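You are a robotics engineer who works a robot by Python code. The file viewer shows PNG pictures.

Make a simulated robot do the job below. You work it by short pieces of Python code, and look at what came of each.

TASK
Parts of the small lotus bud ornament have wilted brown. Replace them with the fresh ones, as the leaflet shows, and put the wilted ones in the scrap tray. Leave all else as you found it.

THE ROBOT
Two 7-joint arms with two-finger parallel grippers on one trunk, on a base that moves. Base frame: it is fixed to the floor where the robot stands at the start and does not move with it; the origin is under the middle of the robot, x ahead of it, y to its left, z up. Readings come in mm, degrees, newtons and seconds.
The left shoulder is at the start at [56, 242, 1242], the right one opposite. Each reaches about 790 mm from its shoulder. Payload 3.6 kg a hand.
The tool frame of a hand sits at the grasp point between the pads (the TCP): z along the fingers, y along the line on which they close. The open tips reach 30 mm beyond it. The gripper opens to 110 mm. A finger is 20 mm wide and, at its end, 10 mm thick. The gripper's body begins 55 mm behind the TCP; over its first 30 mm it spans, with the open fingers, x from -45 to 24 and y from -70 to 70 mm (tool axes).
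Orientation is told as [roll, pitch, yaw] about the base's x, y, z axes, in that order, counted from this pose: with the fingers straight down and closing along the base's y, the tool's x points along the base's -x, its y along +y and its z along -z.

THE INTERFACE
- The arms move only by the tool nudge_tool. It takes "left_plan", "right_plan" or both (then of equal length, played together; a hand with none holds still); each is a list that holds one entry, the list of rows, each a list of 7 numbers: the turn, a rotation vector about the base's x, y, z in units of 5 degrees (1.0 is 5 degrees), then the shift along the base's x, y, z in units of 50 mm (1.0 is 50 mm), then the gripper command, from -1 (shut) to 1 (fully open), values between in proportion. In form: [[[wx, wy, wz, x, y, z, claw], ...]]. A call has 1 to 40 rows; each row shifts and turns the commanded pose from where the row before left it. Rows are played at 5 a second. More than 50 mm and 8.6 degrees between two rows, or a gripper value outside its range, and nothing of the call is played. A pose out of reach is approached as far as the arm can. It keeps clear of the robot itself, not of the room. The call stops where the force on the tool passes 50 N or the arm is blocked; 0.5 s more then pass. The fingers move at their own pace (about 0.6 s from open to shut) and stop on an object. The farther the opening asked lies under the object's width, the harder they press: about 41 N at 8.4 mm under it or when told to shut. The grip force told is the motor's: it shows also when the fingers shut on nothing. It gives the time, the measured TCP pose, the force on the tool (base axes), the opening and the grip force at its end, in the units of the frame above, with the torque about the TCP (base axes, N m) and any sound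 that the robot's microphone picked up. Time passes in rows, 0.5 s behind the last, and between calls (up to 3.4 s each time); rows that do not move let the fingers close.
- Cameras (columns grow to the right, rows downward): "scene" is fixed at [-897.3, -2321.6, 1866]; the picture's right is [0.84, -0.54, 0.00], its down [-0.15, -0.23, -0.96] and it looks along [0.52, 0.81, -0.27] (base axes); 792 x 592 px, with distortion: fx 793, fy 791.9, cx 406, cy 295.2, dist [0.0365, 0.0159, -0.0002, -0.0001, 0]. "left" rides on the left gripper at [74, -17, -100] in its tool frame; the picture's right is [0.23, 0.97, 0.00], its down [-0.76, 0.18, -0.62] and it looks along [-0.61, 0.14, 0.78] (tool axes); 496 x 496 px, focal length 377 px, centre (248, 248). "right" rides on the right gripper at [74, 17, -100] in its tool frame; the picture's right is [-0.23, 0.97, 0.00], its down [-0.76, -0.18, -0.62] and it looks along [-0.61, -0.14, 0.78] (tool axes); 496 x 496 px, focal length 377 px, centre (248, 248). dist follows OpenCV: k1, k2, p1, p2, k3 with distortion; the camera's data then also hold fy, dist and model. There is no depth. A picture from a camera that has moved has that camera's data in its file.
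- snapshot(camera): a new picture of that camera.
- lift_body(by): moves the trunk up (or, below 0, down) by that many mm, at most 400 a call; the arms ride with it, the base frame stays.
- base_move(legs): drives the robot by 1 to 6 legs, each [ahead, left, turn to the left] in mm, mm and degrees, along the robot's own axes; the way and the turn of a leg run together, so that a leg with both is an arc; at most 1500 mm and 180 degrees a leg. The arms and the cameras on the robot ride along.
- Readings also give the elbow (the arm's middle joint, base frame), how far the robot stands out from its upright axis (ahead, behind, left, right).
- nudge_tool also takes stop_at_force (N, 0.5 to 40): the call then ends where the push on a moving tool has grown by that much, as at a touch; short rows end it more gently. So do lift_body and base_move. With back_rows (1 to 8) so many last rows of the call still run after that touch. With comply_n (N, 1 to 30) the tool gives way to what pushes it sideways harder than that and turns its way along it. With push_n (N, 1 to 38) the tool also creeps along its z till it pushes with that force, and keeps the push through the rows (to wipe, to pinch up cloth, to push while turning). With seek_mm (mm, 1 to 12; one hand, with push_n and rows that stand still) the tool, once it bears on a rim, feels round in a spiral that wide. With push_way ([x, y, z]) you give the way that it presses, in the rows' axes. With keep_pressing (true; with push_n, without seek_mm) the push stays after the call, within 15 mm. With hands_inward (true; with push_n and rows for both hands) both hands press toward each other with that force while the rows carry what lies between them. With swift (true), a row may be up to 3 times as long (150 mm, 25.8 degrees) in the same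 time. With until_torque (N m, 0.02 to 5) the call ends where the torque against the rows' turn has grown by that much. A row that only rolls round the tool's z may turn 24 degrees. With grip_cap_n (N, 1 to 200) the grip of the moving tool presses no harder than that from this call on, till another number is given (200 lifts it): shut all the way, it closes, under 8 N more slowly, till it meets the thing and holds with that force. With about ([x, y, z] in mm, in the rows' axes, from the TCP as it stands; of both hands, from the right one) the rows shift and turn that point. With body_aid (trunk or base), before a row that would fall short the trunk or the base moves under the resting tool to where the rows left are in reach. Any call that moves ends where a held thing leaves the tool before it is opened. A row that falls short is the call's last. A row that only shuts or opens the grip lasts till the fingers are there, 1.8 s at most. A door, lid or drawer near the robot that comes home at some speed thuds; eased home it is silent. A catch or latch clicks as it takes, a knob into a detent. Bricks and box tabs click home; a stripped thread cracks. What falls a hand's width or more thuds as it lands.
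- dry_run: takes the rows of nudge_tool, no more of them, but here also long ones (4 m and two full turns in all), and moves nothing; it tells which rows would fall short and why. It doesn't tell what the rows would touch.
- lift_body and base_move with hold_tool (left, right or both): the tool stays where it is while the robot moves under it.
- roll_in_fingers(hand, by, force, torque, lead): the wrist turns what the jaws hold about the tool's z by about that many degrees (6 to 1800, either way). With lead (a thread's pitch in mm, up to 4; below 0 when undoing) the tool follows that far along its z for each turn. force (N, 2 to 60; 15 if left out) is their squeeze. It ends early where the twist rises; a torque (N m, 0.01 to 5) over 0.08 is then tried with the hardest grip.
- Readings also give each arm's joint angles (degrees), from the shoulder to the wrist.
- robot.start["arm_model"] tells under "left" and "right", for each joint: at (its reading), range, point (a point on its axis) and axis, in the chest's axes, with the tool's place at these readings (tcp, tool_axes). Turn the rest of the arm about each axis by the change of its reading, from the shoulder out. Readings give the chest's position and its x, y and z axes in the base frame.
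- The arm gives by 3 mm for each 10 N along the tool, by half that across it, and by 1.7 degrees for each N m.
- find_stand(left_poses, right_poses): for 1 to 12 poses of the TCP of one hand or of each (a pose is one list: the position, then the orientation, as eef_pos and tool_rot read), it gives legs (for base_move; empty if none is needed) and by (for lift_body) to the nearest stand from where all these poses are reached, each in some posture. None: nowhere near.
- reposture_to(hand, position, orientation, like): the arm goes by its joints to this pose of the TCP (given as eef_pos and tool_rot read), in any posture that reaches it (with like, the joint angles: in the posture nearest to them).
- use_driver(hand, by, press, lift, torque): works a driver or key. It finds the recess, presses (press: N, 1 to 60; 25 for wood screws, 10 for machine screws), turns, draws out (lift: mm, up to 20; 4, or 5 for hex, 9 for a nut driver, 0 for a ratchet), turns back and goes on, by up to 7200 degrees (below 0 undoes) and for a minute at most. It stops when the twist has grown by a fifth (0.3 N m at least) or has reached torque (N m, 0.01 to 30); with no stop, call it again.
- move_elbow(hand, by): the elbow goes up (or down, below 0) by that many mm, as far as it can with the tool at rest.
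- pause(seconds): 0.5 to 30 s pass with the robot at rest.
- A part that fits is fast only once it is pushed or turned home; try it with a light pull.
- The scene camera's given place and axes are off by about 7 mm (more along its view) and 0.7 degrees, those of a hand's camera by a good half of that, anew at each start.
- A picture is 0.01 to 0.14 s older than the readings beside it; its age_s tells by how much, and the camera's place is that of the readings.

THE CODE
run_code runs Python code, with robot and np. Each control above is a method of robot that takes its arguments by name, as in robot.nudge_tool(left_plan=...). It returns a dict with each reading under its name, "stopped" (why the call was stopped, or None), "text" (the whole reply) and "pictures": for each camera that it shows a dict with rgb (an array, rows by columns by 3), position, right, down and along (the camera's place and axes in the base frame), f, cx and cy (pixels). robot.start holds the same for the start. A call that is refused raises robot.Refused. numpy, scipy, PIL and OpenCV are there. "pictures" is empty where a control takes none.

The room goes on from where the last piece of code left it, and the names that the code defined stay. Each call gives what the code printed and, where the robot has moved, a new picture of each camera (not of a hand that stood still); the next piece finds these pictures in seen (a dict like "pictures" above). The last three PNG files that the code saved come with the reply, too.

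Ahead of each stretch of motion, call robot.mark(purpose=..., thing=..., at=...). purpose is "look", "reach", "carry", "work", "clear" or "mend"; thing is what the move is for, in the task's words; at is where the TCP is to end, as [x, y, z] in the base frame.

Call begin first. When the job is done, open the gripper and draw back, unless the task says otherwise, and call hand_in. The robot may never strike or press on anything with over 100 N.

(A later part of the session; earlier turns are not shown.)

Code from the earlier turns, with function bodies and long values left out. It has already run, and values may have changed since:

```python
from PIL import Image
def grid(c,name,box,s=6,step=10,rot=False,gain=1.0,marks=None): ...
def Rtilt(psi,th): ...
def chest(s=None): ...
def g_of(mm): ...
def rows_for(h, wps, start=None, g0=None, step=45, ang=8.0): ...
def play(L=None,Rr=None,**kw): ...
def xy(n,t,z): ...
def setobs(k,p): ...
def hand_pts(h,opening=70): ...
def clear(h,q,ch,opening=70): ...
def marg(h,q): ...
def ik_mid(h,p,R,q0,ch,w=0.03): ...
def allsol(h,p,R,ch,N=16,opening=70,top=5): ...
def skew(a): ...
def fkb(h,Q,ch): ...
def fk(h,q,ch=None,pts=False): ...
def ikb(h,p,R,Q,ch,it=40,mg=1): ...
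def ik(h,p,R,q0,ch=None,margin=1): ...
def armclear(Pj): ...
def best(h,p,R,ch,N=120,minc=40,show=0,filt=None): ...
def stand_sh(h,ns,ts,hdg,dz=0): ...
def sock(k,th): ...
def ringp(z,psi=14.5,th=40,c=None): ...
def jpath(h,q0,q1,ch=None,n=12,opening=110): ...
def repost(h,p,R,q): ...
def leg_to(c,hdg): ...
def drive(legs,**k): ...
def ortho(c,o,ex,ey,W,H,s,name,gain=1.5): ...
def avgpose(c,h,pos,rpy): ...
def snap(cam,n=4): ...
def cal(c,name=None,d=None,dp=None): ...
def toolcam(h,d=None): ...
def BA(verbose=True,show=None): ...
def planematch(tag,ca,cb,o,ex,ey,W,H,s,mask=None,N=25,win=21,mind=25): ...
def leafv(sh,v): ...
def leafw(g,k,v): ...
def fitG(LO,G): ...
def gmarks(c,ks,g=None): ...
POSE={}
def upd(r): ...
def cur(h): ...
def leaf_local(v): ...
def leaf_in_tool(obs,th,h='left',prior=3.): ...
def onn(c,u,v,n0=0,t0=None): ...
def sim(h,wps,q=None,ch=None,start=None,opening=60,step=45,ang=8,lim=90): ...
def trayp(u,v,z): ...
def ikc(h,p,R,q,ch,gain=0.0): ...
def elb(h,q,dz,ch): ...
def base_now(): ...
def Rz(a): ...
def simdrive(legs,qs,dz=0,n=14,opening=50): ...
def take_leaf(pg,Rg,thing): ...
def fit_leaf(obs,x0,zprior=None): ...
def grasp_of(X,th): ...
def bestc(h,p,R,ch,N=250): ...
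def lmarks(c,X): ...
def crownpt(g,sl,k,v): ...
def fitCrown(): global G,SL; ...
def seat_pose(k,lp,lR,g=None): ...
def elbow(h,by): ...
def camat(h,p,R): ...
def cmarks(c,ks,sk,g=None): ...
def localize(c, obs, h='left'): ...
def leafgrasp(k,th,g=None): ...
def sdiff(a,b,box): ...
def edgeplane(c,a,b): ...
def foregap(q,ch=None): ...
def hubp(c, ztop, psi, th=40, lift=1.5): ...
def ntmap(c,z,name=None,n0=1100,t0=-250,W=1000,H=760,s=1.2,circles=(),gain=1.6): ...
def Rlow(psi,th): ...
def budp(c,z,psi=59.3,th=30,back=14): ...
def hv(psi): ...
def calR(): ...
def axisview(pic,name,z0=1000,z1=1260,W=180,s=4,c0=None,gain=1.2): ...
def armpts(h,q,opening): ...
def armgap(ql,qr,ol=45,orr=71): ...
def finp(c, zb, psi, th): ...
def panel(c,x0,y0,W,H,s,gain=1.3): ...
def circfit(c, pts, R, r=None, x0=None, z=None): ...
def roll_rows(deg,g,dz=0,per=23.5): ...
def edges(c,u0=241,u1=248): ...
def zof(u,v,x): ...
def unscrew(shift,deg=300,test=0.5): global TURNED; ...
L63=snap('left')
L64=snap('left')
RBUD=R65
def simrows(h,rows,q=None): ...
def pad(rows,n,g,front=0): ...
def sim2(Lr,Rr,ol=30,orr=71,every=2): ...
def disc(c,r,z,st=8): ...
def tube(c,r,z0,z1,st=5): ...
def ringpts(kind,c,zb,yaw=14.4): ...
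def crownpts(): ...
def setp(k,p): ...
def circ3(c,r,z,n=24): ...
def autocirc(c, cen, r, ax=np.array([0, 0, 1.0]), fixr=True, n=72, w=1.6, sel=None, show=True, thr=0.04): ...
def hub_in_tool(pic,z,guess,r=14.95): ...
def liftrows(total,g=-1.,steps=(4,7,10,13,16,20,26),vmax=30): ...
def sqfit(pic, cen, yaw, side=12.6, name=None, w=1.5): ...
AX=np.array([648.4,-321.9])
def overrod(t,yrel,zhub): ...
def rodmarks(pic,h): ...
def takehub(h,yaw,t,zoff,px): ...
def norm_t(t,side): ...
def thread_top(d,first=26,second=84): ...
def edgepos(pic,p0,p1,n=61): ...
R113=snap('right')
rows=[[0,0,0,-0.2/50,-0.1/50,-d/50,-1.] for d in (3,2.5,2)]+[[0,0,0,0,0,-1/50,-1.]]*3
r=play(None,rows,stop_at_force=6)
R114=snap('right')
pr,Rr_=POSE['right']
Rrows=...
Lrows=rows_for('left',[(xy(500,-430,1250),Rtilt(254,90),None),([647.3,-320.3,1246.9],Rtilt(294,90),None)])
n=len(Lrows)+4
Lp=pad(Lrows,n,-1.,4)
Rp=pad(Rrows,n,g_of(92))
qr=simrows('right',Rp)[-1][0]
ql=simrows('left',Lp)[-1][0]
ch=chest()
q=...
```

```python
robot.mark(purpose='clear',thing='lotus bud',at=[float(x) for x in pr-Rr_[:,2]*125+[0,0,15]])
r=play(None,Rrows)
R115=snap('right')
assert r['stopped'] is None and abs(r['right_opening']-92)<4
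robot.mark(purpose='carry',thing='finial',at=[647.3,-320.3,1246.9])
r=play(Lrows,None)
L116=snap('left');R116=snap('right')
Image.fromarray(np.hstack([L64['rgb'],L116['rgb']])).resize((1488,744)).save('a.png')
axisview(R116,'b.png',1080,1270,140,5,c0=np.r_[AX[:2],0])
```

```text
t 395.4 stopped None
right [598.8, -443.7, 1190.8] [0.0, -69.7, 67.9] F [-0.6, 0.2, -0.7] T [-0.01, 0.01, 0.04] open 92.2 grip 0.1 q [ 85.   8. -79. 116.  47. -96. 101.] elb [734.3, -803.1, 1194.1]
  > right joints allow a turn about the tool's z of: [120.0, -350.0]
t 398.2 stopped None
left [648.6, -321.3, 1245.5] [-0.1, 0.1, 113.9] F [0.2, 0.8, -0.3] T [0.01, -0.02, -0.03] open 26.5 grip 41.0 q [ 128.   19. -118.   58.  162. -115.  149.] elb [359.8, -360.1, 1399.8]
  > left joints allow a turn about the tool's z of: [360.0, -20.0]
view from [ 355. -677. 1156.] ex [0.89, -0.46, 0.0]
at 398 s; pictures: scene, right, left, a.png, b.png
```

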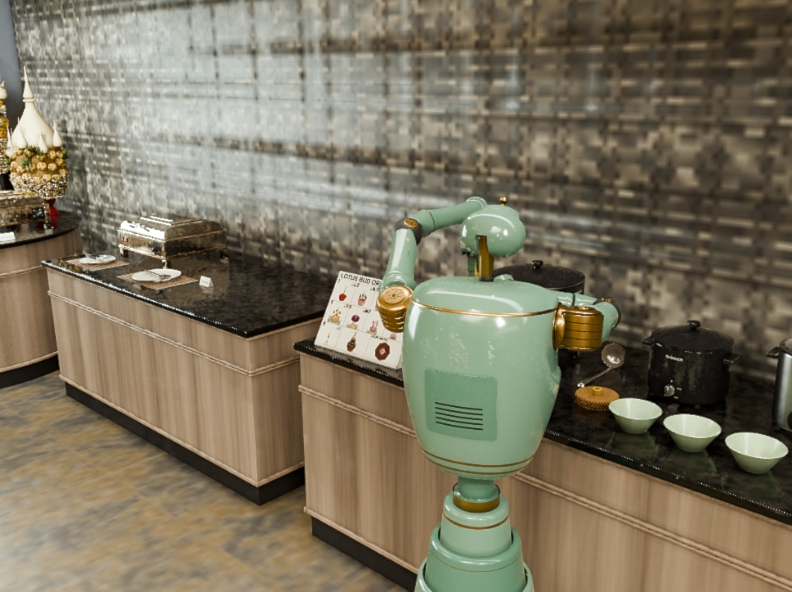

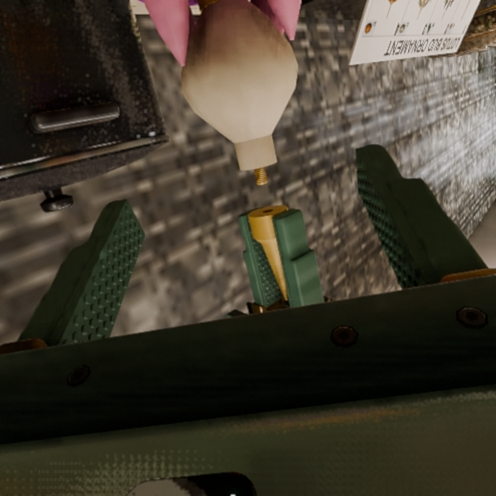

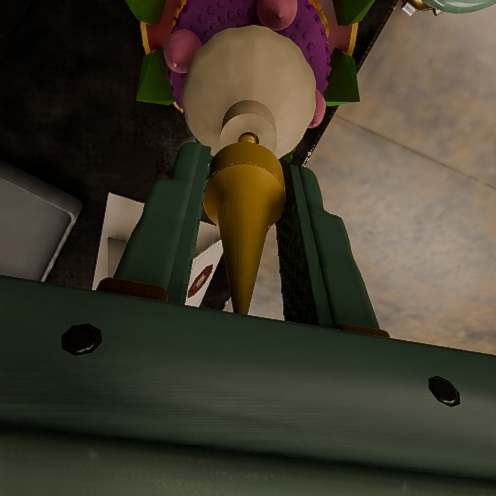

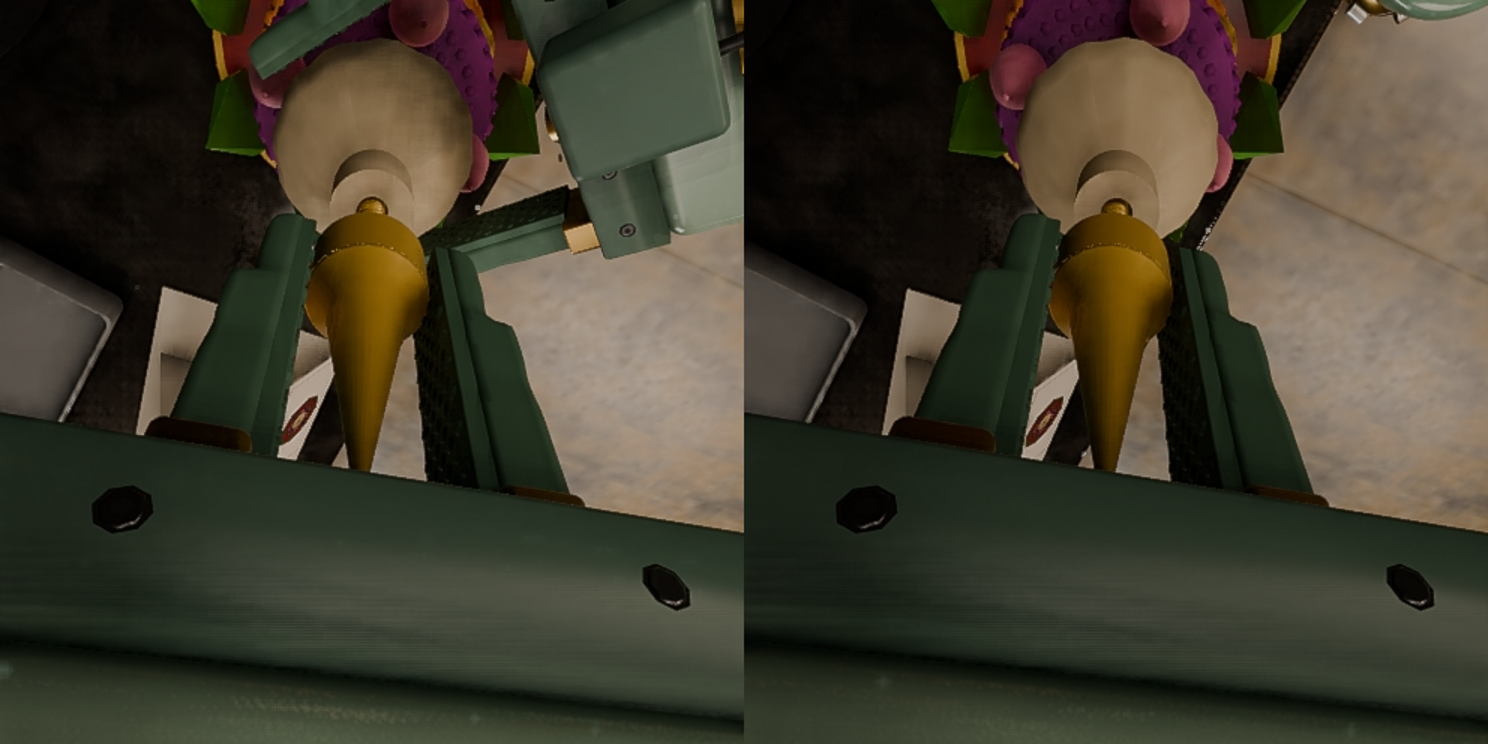

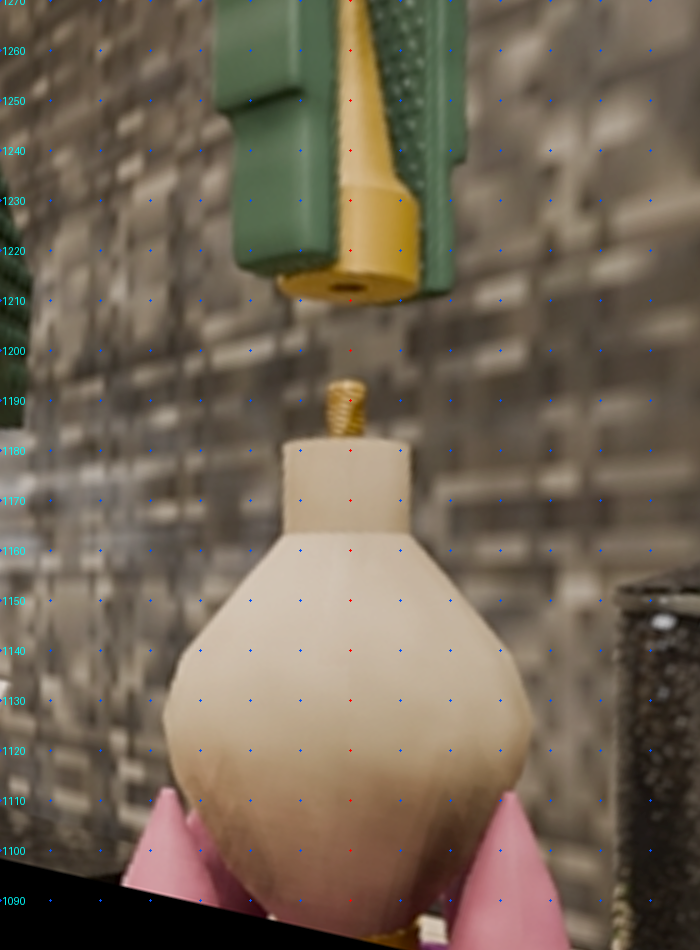

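```python
grid(L64,'a.png',(205,90,295,180),9,step=10,gain=1.6)
grid(L116,'b.png',(205,90,295,180),9,step=10,gain=1.6)
grid(L63,'c.png',(205,90,295,180),9,step=10,gain=1.6)
print(L64['tp'],L116['tp'],L63['tp'],POSE['left'][0])
```

```text
[ 648.5 -320.4 1246.3] [ 648.5 -321.1 1244.8] [ 646.2 -320.6 1218. ] [ 648.6 -321.3 1245.5]
at 398 s; pictures: a.png, b.png, c.png
```

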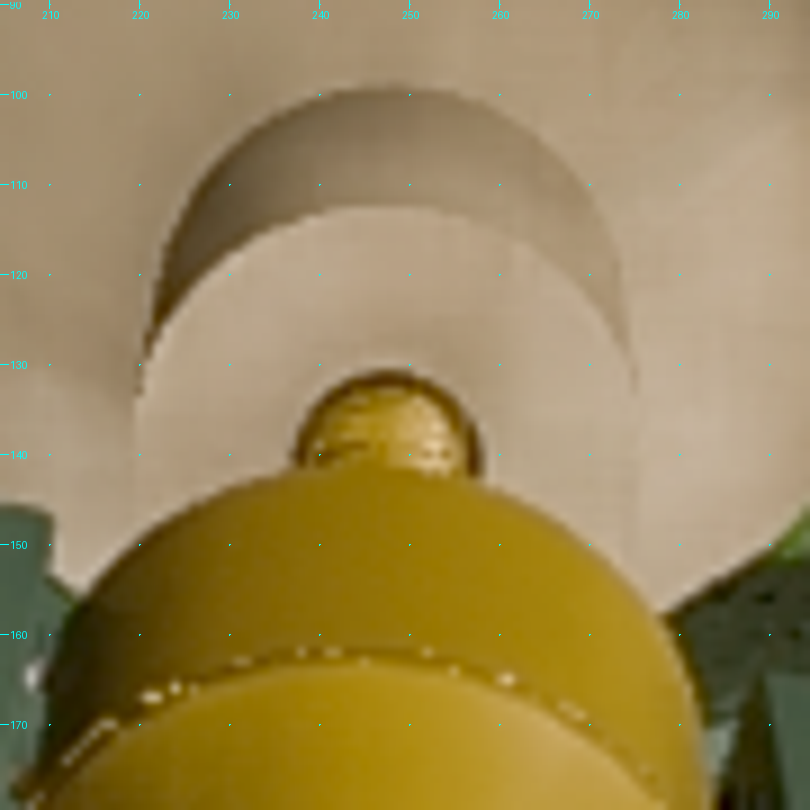

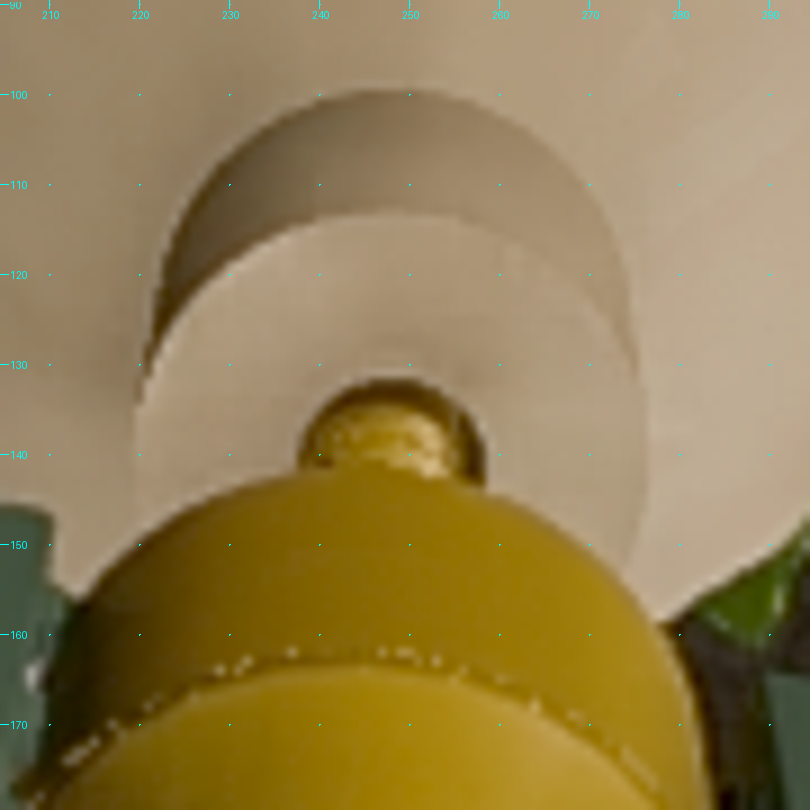

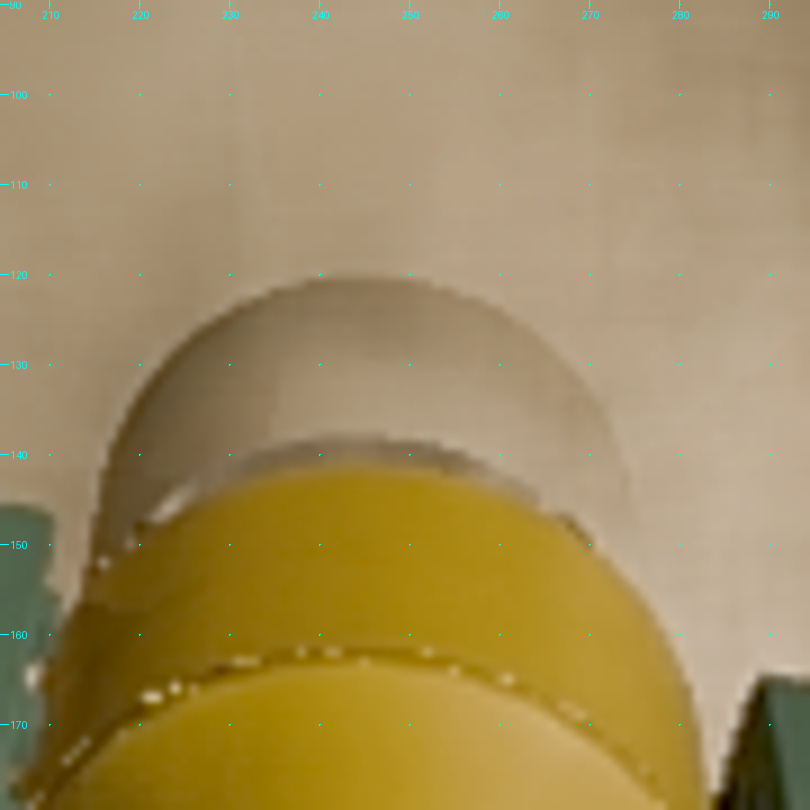

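```python
robot.mark(purpose='carry',thing='finial',at=[648.0,-321.0,1216.0])
rows=[[0,0,0,0,0,-d/50,-1.] for d in (5,5,4,3,2,2,2,2,2,1.5,1,1,1)]
r=play(rows,None,stop_at_force=4)
L117=snap('left');R117=snap('right')
grid(L117,'a.png',(205,90,295,180),9,step=10,gain=1.6)
axisview(R117,'b.png',1150,1230,80,10,c0=np.r_[AX[:2],0])
print(edges(L117),edges(L63))
```

```text
t 401.1 stopped stopped in row 12 (left hand): the force on the tool changed by as much as was asked; the commanded pose now lies on the row's line, as far along as the tool got
left [648.0, -322.0, 1217.6] [0.0, 0.0, 113.9] F [-1.8, -1.7, -2.0] T [0.01, -0.03, 0.05] open 26.5 grip 40.5 q [ 126.   21. -118.   62.  158. -110.  148.] elb [357.1, -352.6, 1387.1]
  > left joints allow a turn about the tool's z of: [360.0, -30.0]
  > stopped in row 12 (left hand): the force on the tool changed by as much as was asked; the commanded pose now lies on the row's line, as far along as the tool got
view from [ 355. -677. 1156.] ex [0.89, -0.46, 0.0]
(np.float64(120.75068493150685), np.float64(139.3829570285554)) (np.float64(120.19270833333333), np.float64(141.49192866908925))
at 401 s; pictures: scene, left, a.png, b.png
```

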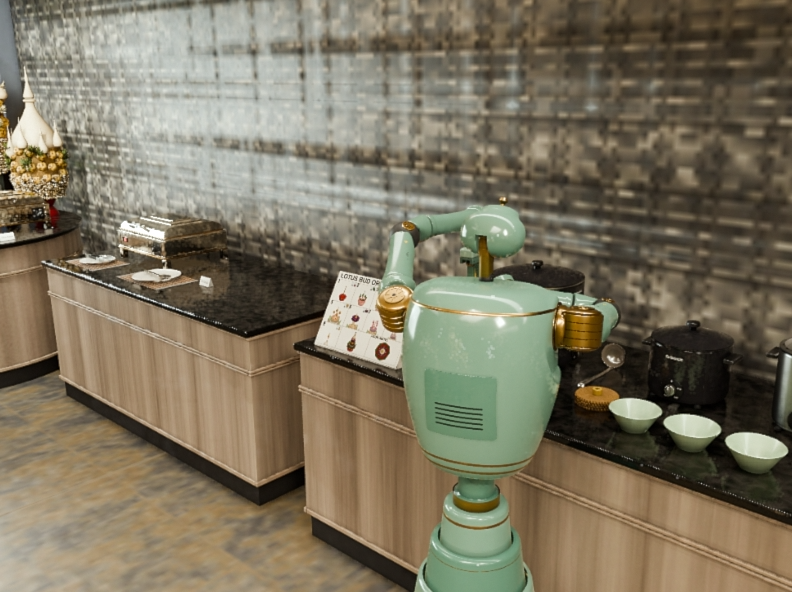

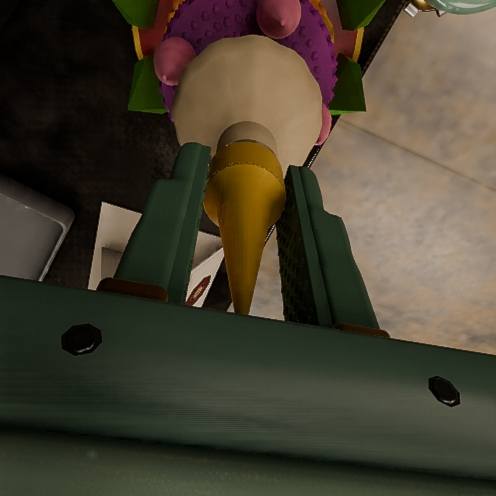

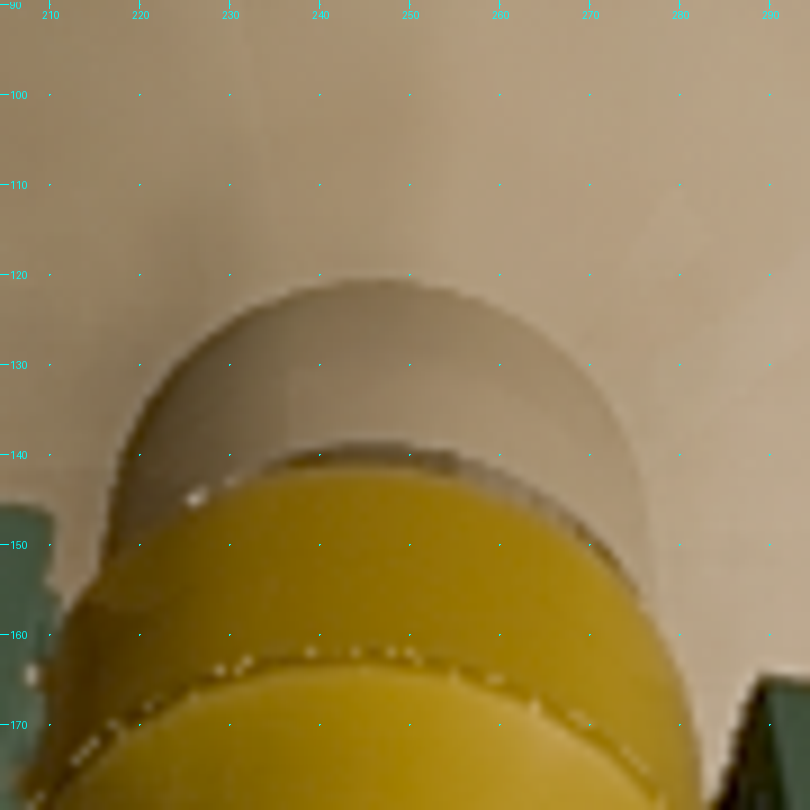

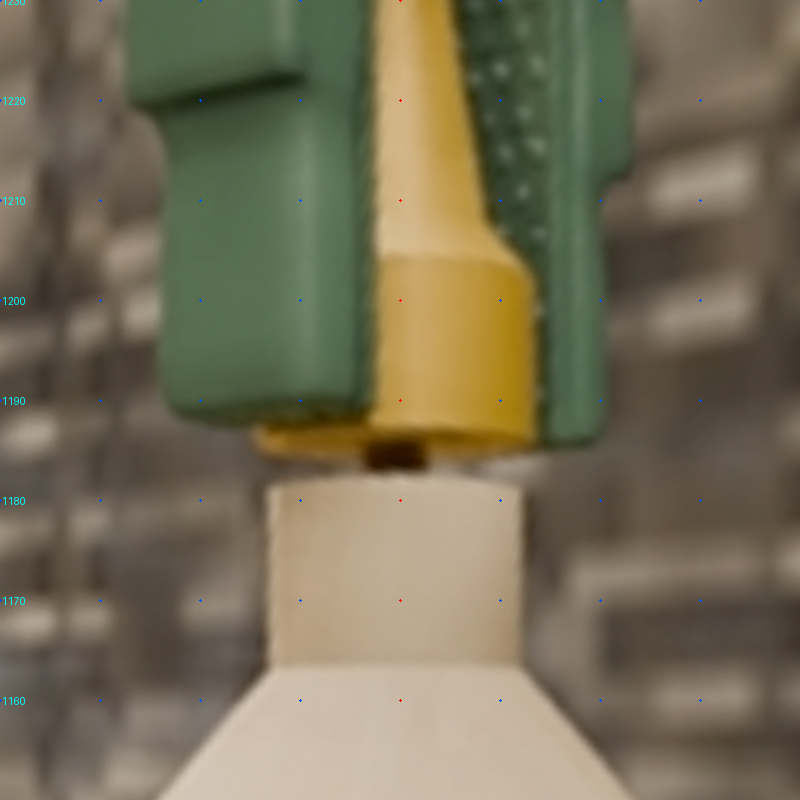

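```python
robot.mark(purpose='work',thing='finial',at=[648.0,-322.0,1213.0])
r=play(roll_rows(-300,-1.),None,push_n=4,until_torque=0.25)
print(r['text'][:1500])
L118=snap('left');R118=snap('right')
axisview(R118,'b.png',1150,1230,80,10,c0=np.r_[AX[:2],0])
print(edges(L118))
```

```text
t 404.2 stopped None
left [647.3, -322.4, 1215.9] [0.0, -0.2, 174.0] F [-4.5, -1.0, 2.6] T [-0.03, 0.06, 0.02] open 26.5 grip 40.9 q [  98.   20.  -60.   62.  152. -165. -108.] elb [388.6, -336.3, 1274.9]
  > left joints allow a turn about the tool's z of: [60.0, -330.0]
time: 404.2
left_eef_pos: [647.3, -322.4, 1215.9]
left_tool_rot: [0.0, -0.2, 174.0]
left_force: [-4.5, -1.0, 2.6]
left_wrist_torque: [-0.03, 0.06, 0.02]
left_opening: 26.5
left_grasp_force: 40.9
left_joint angles: [97.9, 20.2, -59.9, 61.7, 151.6, -165.0, -107.6]
left_elbow: [388.6, -336.3, 1274.9]
right_eef_pos: [598.4, -443.9, 1191.0]
right_tool_rot: [-0.2, -69.8, 67.9]
right_force: [0.0, 0.3, 0.3]
right_wrist_torque: [0.01, 0.01, 0.02]
right_opening: 92.2
right_grasp_force: 0.1
right_joint angles: [84.9, 8.1, -79.5, 116.1, 46.8, -95.7, 101.4]
right_elbow: [735.0, -806.5, 1198.3]
left joints allow a turn about the tool's z of: [60.0, -330.0]
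trunk travel left (down, up): [-365.0, 398.0]
robot x, y, heading: [288.2, -808.9, 35.4]
stands out: [665.0, 316.0, 404.0, 323.0]
chest position: [318.9, -786.2, 1250.9]
chest axes: [[0.8102, 0.5784, -0.0954], [-0.581, 0.8139, -0.0002], [0.0775, 0.0556, 0.9954]]
view from [ 354. -677. 1155.] ex [0.89, -0.46, 0.0]
(np.float64(123.48593200468933), np.float64(141.67321373585546))
at 404 s; pictures: scene, left, b.png
```

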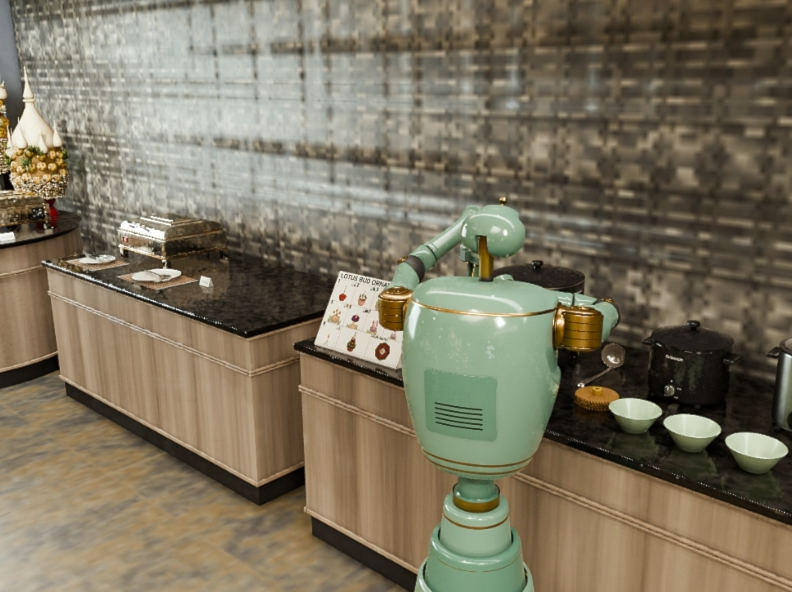

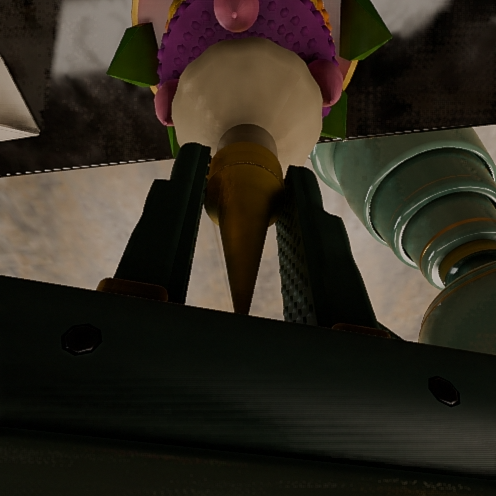

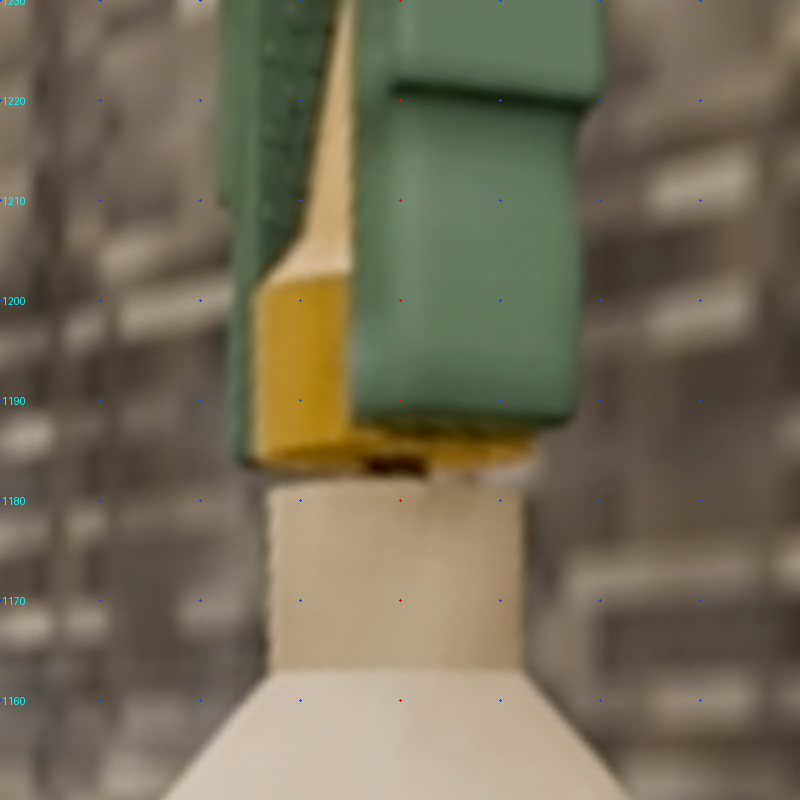

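```python
def stroke(dxy=(0,0),dz=0.8,tq=0.25,deg=300):
    go_=g_of(38)
    rows=[[0,0,0,dxy[0]/50,dxy[1]/50,dz/50,go_]]+roll_rows(deg,go_)+[[0.]*6+[-1.]]
    r=play(rows,None)
    assert r['stopped'] is None and 25<r['left_opening']<28.5
    r=play(roll_rows(-deg,-1.),None,push_n=4,until_torque=tq)
    return r
r=stroke((-0.4,-0.1))
R119=snap('right');axisview(R119,'a.png',1165,1215,70,10,c0=np.r_[AX[:2],0])
if r['stopped'] is None and np.linalg.norm(r['left_force'][:2])<7:
    r=stroke(dxy=np.array(r['left_force'][:2])/20)
    R120=snap('right');axisview(R120,'b.png',1165,1215,70,10,c0=np.r_[AX[:2],0])
```

```text
t 408.1 stopped None
left [647.2, -320.7, 1215.6] [-0.1, -0.1, 114.2] F [-1.4, -0.5, 1.1] T [-0.05, 0.05, 0.03] open 26.9 grip 41.1 q [ 126.   21. -119.   62.  157. -109.  148.] elb [360.9, -355.3, 1390.6]
  > left joints allow a turn about the tool's z of: [360.0, -30.0]
t 411.2 stopped None
left [648.3, -320.9, 1213.7] [-0.1, -0.2, 174.1] F [0.1, 1.8, 1.7] T [-0.03, 0.0, 0.06] open 26.9 grip 41.4 q [  97.   20.  -59.   62.  151. -165. -107.] elb [387.7, -334.2, 1274.8]
  > left joints allow a turn about the tool's z of: [60.0, -330.0]
view from [ 355. -676. 1156.] ex [0.89, -0.46, 0.0]
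t 415.2 stopped None
left [647.7, -321.3, 1213.8] [0.1, 0.2, 114.0] F [-1.3, 0.3, -0.1] T [0.0, -0.01, -0.02] open 26.9 grip 41.3 q [ 125.   21. -117.   62.  156. -109.  148.] elb [358.6, -351.4, 1388.9]
  > left joints allow a turn about the tool's z of: [360.0, -30.0]
t 418.3 stopped None
left [648.1, -321.4, 1213.8] [-0.1, 0.0, 174.3] F [-1.9, 0.7, 3.5] T [-0.04, -0.1, 0.0] open 27.0 grip 41.1 q [  96.   20.  -58.   62.  150. -165. -107.] elb [388.5, -337.3, 1272.5]
  > left joints allow a turn about the tool's z of: [60.0, -330.0]
view from [ 355. -677. 1156.] ex [0.89, -0.46, 0.0]
at 418 s; pictures: scene, left, a.png, b.png
```

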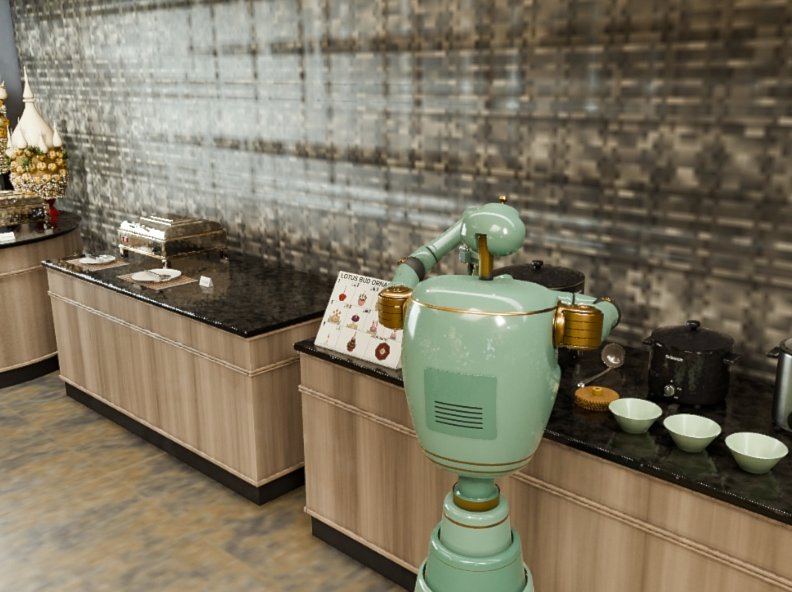

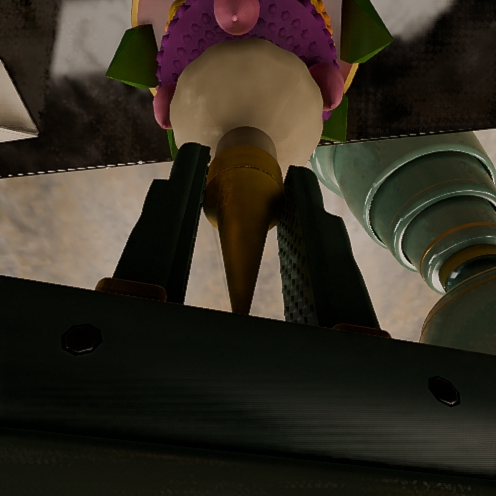

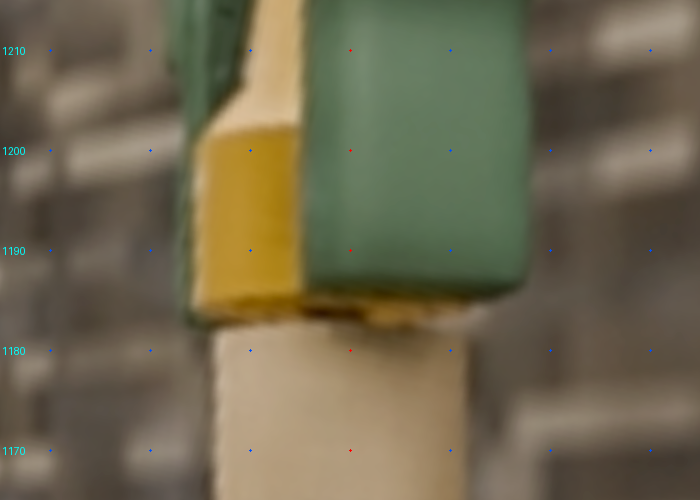

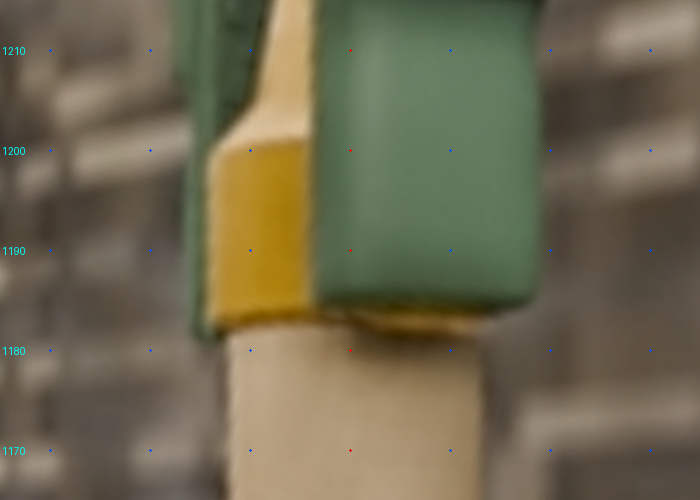

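```python
r=stroke(dxy=np.array(r['left_force'][:2])/20,dz=1.0,tq=0.18)
R121=snap('right');L121=snap('left');axisview(R121,'a.png',1165,1215,70,10,c0=np.r_[AX[:2],0])
grid(L121,'b.png',(205,105,295,195),8,step=10,gain=2.0)
print(edges(L121))
```

```text
t 422.0 stopped None
left [647.8, -321.2, 1213.3] [0.2, -0.1, 114.4] F [-0.5, -0.5, 0.2] T [0.05, 0.02, 0.04] open 26.5 grip 41.6 q [ 125.   21. -118.   62.  156. -109.  148.] elb [360.2, -352.2, 1391.7]
  > left joints allow a turn about the tool's z of: [360.0, -30.0]
t 425.1 stopped None
left [647.3, -321.8, 1211.4] [0.0, 0.1, 173.7] F [-1.0, -1.6, 2.9] T [0.0, -0.03, 0.05] open 26.5 grip 41.0 q [  96.   20.  -58.   63.  150. -165. -108.] elb [388.8, -339.1, 1271.4]
  > left joints allow a turn about the tool's z of: [60.0, -330.0]
view from [ 355. -677. 1156.] ex [0.89, -0.45, 0.0]
(np.float64(126.54444444444445), np.float64(144.19510526171047))
at 425 s; pictures: scene, a.png, b.png
```

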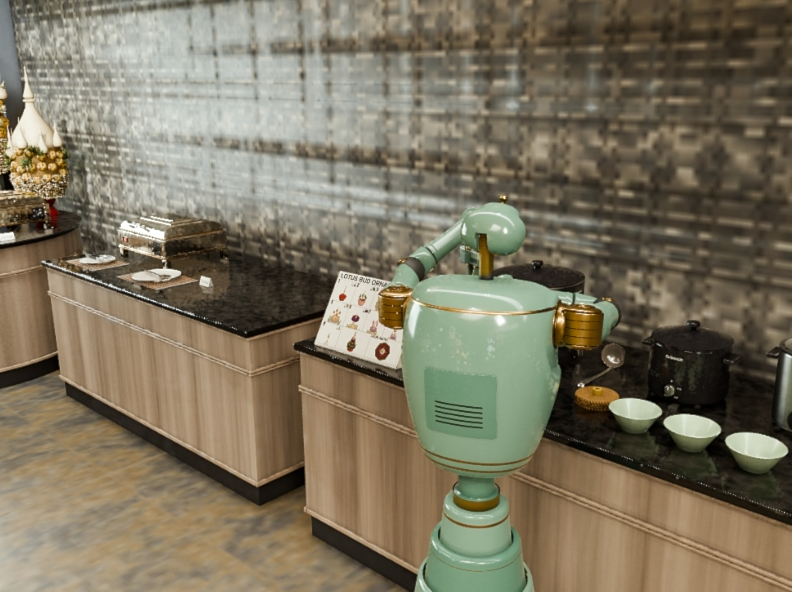

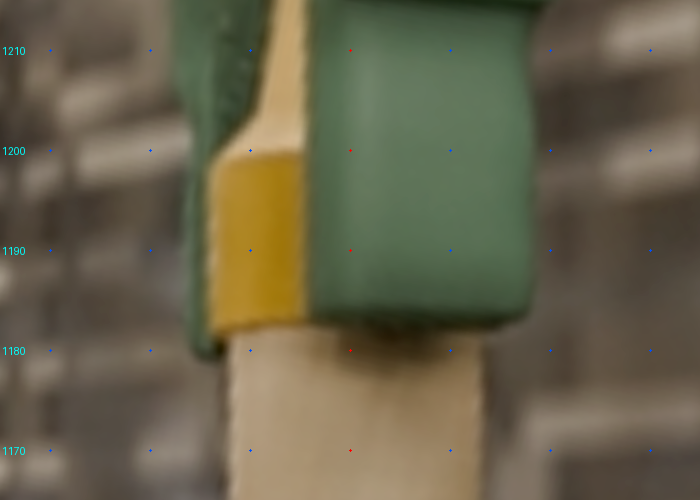

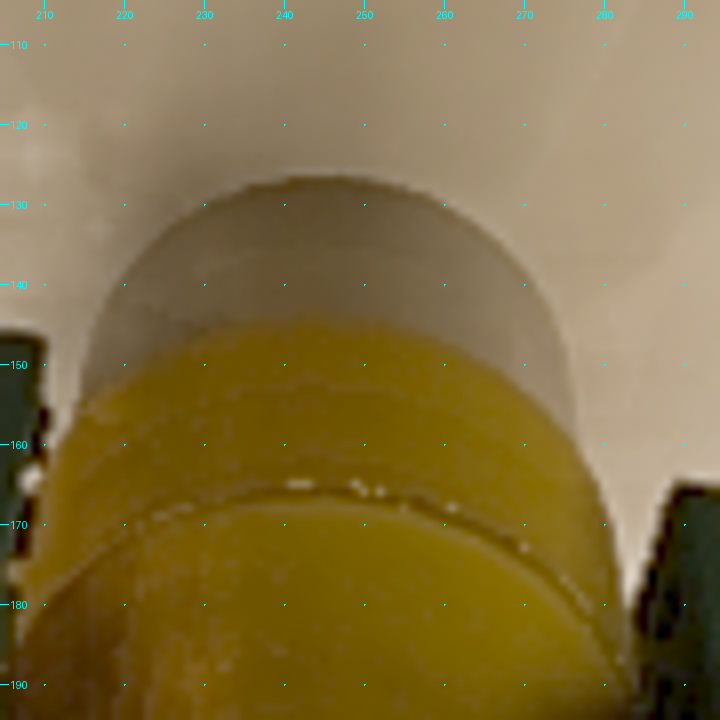

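```python
go_=g_of(38)
r=play([[0,0,0,0,0,2.4/50,go_]]+roll_rows(300,go_)+[[0.]*6+[-1.]],None)
assert r['stopped'] is None and 25<r['left_opening']<28.5
r=play(roll_rows(-300,-1.,per=14),None,push_n=3,until_torque=0.18)
print(r['text'][:700])
R122=snap('right');L122=snap('left');axisview(R122,'a.png',1165,1215,70,10,c0=np.r_[AX[:2],0])
grid(L122,'b.png',(205,105,295,195),8,step=10,gain=2.0)
print(edges(L122))
```

```text
t 428.7 stopped None
left [647.1, -321.6, 1213.0] [0.0, -0.3, 114.4] F [0.0, -1.1, -0.4] T [0.11, 0.01, 0.02] open 27.0 grip 40.5 q [ 123.   22. -116.   63.  155. -109.  149.] elb [360.1, -346.9, 1387.8]
  > left joints allow a turn about the tool's z of: [360.0, -30.0]
t 433.4 stopped stopped in row 20 (left hand): the torque grew by the amount asked; the commanded pose is now the measured one
left [647.3, -320.9, 1211.0] [0.0, -0.2, -147.4] F [-0.7, 0.2, 0.8] T [0.01, 0.04, -0.2] open 27.1 grip 41.5 q [  95.   20.  -58.   62.  148. -164.  -71.] elb [390.8, -336.0, 1276.7]
  > left joints allow a turn about the tool's z of: [100.0, -290.0]
  > stopped in row 20 (left hand): the torque grew by the amount asked; the commanded pose is now the measured one
time: 433.4
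left_eef_pos: [647.3, -320.9, 1211.0]
left_tool_rot: [0.0, -0.2, -147.4]
left_force: [-0.7, 0.2, 0.8]
left_wrist_torque: [0.01, 0.04, -0.2]
left_opening: 27.1
left_grasp_force: 41.5
left_joint angles: [95.3, 20.2, -58.4, 62.5, 148.2, -163.5, -70.6]
left_elbow: [390.8, -336.0, 1276.7]
right_eef_pos: [599.1, -444.0, 1190.8]
right_tool_rot: [-0.1, -69.8, 67.8]
right_force: [-0.5, 0.3, -0.1]
right_wrist_torque: [0.0, 0.03, 0.0]
right_opening: 92.2
right_grasp_force: 0.1
right_joint angles: [83.8, 8.4, -80.5, 115.8, 45.1, -94.5, 101.3]
right_elbow: [733.8, -810.0, 1201.5]
left joints allow a turn about the tool's z of: [100.0, -290.0]
trunk travel left (down, up): [-373.0, 390.0]
robo
view from [ 355. -677. 1155.] ex [0.89, -0.45, 0.0]
(np.float64(127.74802527646129), np.float64(143.96995621239876))
at 433 s; pictures: scene, left, a.png, b.png
```

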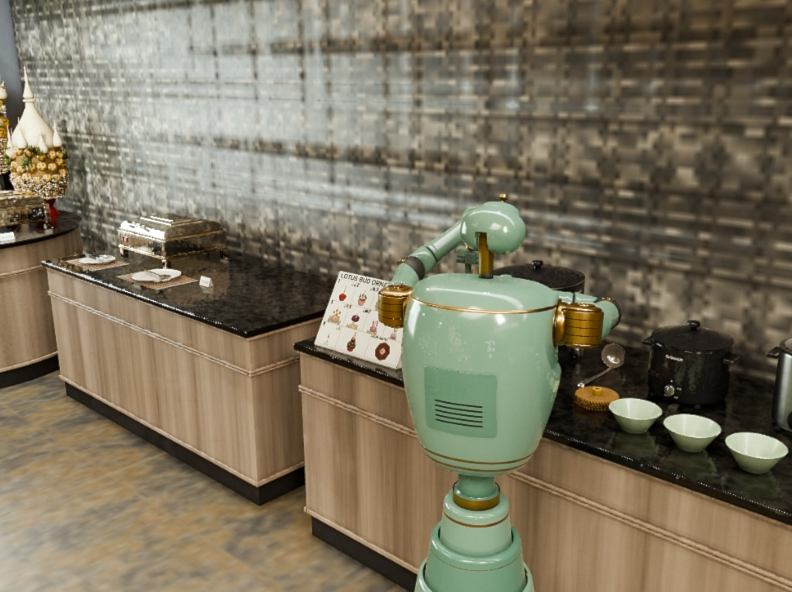

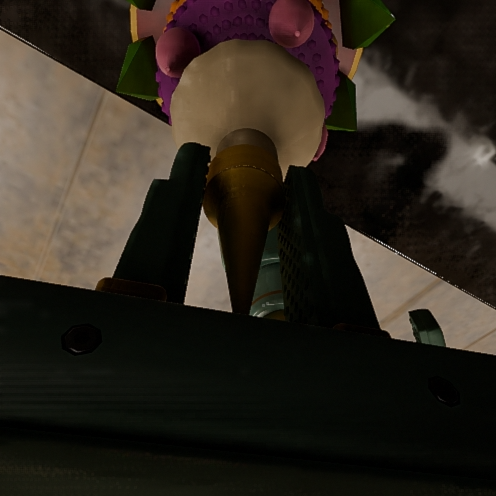

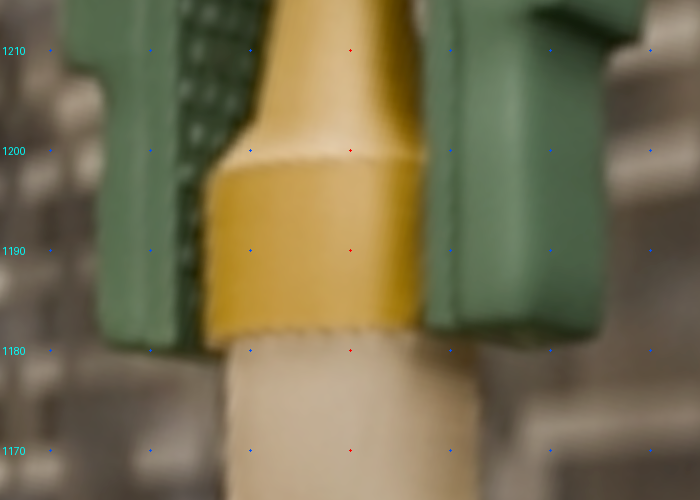

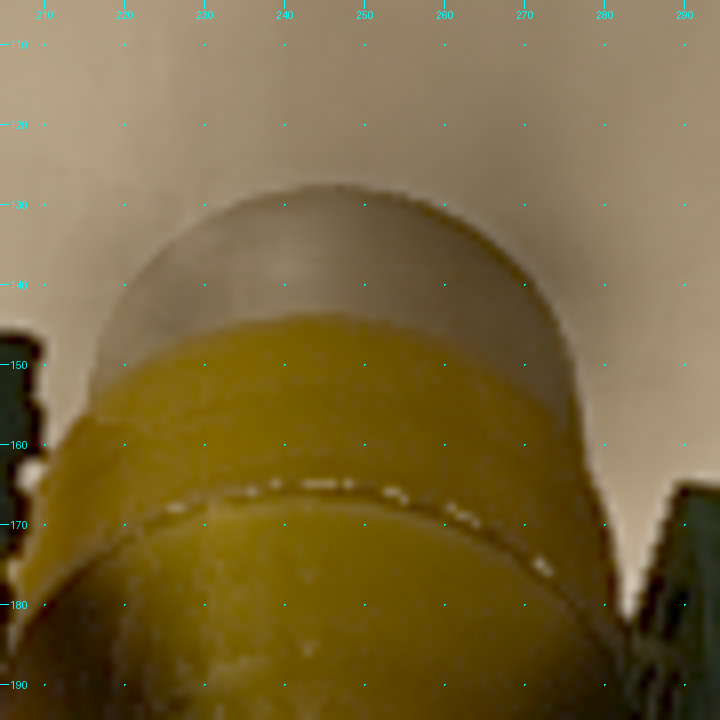

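```python
names=sorted([k for k in globals() if k[0]=='L' and k[1:].isdigit() and isinstance(globals()[k],dict) and 'tp' in globals()[k]],key=lambda s:int(s[1:]))
for k in names:
    c=globals()[k]
    if np.linalg.norm(c['tp'][:2]-AX[:2])<5 and 1205<c['tp'][2]<1225:
        e=edges(c);print(k,np.round(c['tp'],1),round(c['open'],1),np.round(e,1),round(zof(244,e[0],12.5)-zof(244,e[1],13.9),2),round(float(np.degrees(np.arctan2(c['tR'][1,0],c['tR'][0,0])))))
```

```text
L53 [ 647.3 -321.7 1217.5] 26.9 [122.6 137.6] 17.96 68
L54 [ 647.  -320.9 1217.5] 26.9 [122.3 137. ] 17.72 68
L56 [ 646.6 -321.6 1209.8] 27.1 [126.8 142.8] 18.04 52
L57 [ 646.9 -322.7 1209.4] 27.1 [127.3 142.9] 17.58 84
L58 [ 646.9 -322.7 1209.4] 27.1 [127.3 143. ] 17.68 84
L59 [ 646.9 -322.7 1209.4] 27.1 [127.3 142.9] 17.65 84
L60 [ 647.4 -320.6 1211.5] 27.1 [126.1 143. ] 18.81 -66
L61 [ 648.2 -322.4 1214.6] 42.1 [127.8 147. ] 20.35 -66
L62 [ 646.6 -320.7 1213.2] 27.0 [124.6 144. ] 21.17 -65
L63 [ 646.2 -320.6 1218. ] 26.4 [120.2 141.5] 23.76 -65
L117 [ 648.  -321.2 1217.1] 26.5 [120.8 139.4] 21.39 -66
L118 [ 647.  -322.5 1215.5] 26.5 [123.5 141.7] 20.44 -6
L121 [ 647.6 -321.4 1211.7] 26.5 [126.5 144.2] 19.4 -6
L122 [ 647.4 -321.2 1210.8] 27.1 [127.7 144. ] 18.02 33
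at 433 s; pictures: none, as the robot has not moved
```

```python
r=play(roll_rows(-20,-1.,per=2.5),None,until_torque=0.1)
L123=snap('left');R123=snap('right');e=edges(L123);print(np.round(e,1),round(zof(244,e[0],12.5)-zof(244,e[1],13.9),2))
axisview(R123,'a.png',1165,1215,70,10,c0=np.r_[AX[:2],0])
grid(L123,'b.png',(205,105,295,195),8,step=10,gain=2.0)
print(r['text'][:330])
```

```text
t 434.2 stopped stopped in row 2 (left hand): the torque grew by the amount asked; the commanded pose is now the measured one
left [647.6, -320.8, 1211.0] [-0.1, -0.2, -148.2] F [-0.5, -1.2, 1.7] T [-0.02, 0.03, -0.14] open 27.0 grip 40.9 q [  95.   20.  -58.   62.  148. -164.  -72.] elb [388.3, -335.7, 1275.7]
  > left joints allow a turn about the tool's z of: [100.0, -290.0]
  > stopped in row 2 (left hand): the torque grew by the amount asked; the commanded pose is now the measured one
[128.5 144.8] 17.86
view from [ 355. -677. 1155.] ex [0.89, -0.45, 0.0]
time: 434.2
left_eef_pos: [647.6, -320.8, 1211.0]
left_tool_rot: [-0.1, -0.2, -148.2]
left_force: [-0.5, -1.2, 1.7]
left_wrist_torque: [-0.02, 0.03, -0.14]
left_opening: 27.0
left_grasp_force: 40.9
left_joint angles: [95.3, 20.1, -58.4, 62.3, 148.1, -163.5, -71.6]
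left_elbow: [388.3, -335.7, 1275.7]
right_eef_pos: [599.1, -443.9
at 434 s; pictures: scene, a.png, b.png
```

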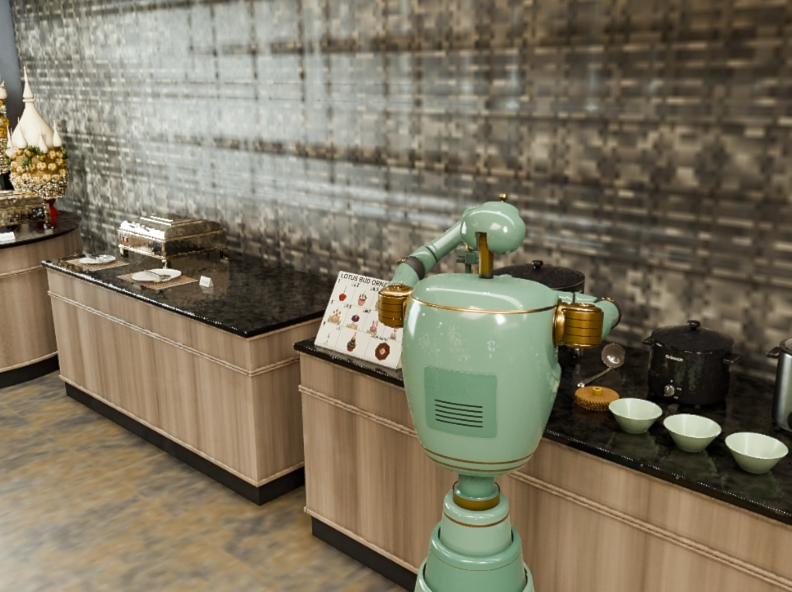

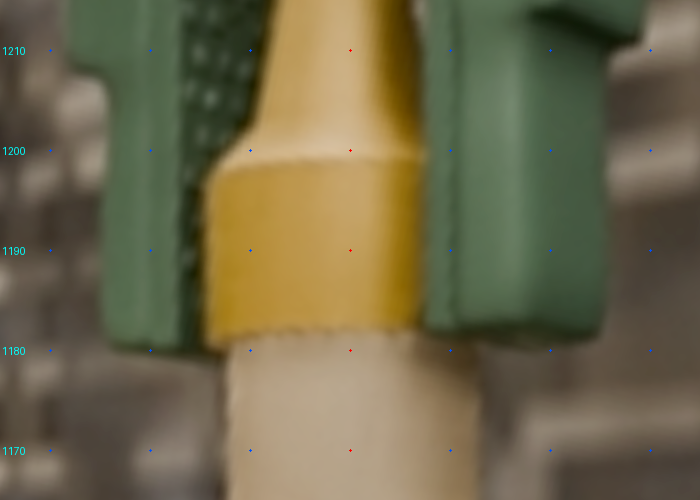

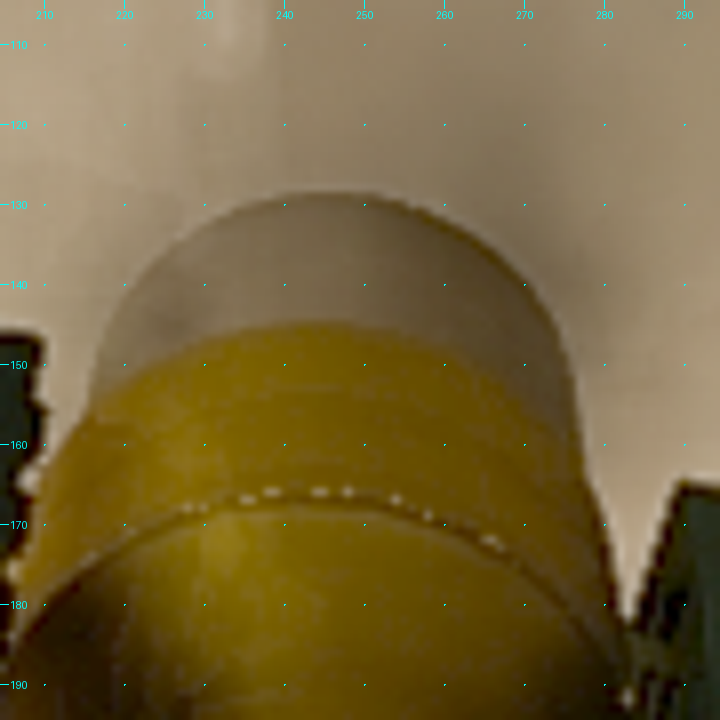

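```python
r=play(roll_rows(-24,-1.,per=2.0),None,until_torque=0.4)
L124=snap('left');R124=snap('right');e=edges(L124);print(np.round(e,1),round(zof(244,e[0],12.5)-zof(244,e[1],13.9),2))
axisview(R124,'a.png',1165,1215,70,10,c0=np.r_[AX[:2],0])
grid(L124,'b.png',(205,105,295,195),8,step=10,gain=2.0)
print(r['text'][:330]);print({k:v for k,v in r.items() if 'sound' in k})
```

```text
t 437.7 stopped None
left [647.6, -321.0, 1210.9] [0.0, 0.0, -171.1] F [0.6, 0.6, 2.0] T [0.02, -0.05, 0.31] open 27.0 grip 40.8 q [  99.   22.  -66.   63.  143. -150. -105.] elb [381.5, -331.3, 1288.6]
  > left joints allow a turn about the tool's z of: [70.0, -320.0]
[128.4 144.7] 17.99
view from [ 355. -677. 1155.] ex [0.89, -0.45, 0.0]
time: 437.7
left_eef_pos: [647.6, -321.0, 1210.9]
left_tool_rot: [0.0, 0.0, -171.1]
left_force: [0.6, 0.6, 2.0]
left_wrist_torque: [0.02, -0.05, 0.31]
left_opening: 27.0
left_grasp_force: 40.8
left_joint angles: [98.6, 22.1, -66.3, 62.8, 143.2, -150.3, -105.0]
left_elbow: [381.5, -331.3, 1288.6]
right_eef_pos: [599.3, -443.7, 11
{}
at 438 s; pictures: scene, left, a.png, b.png
```

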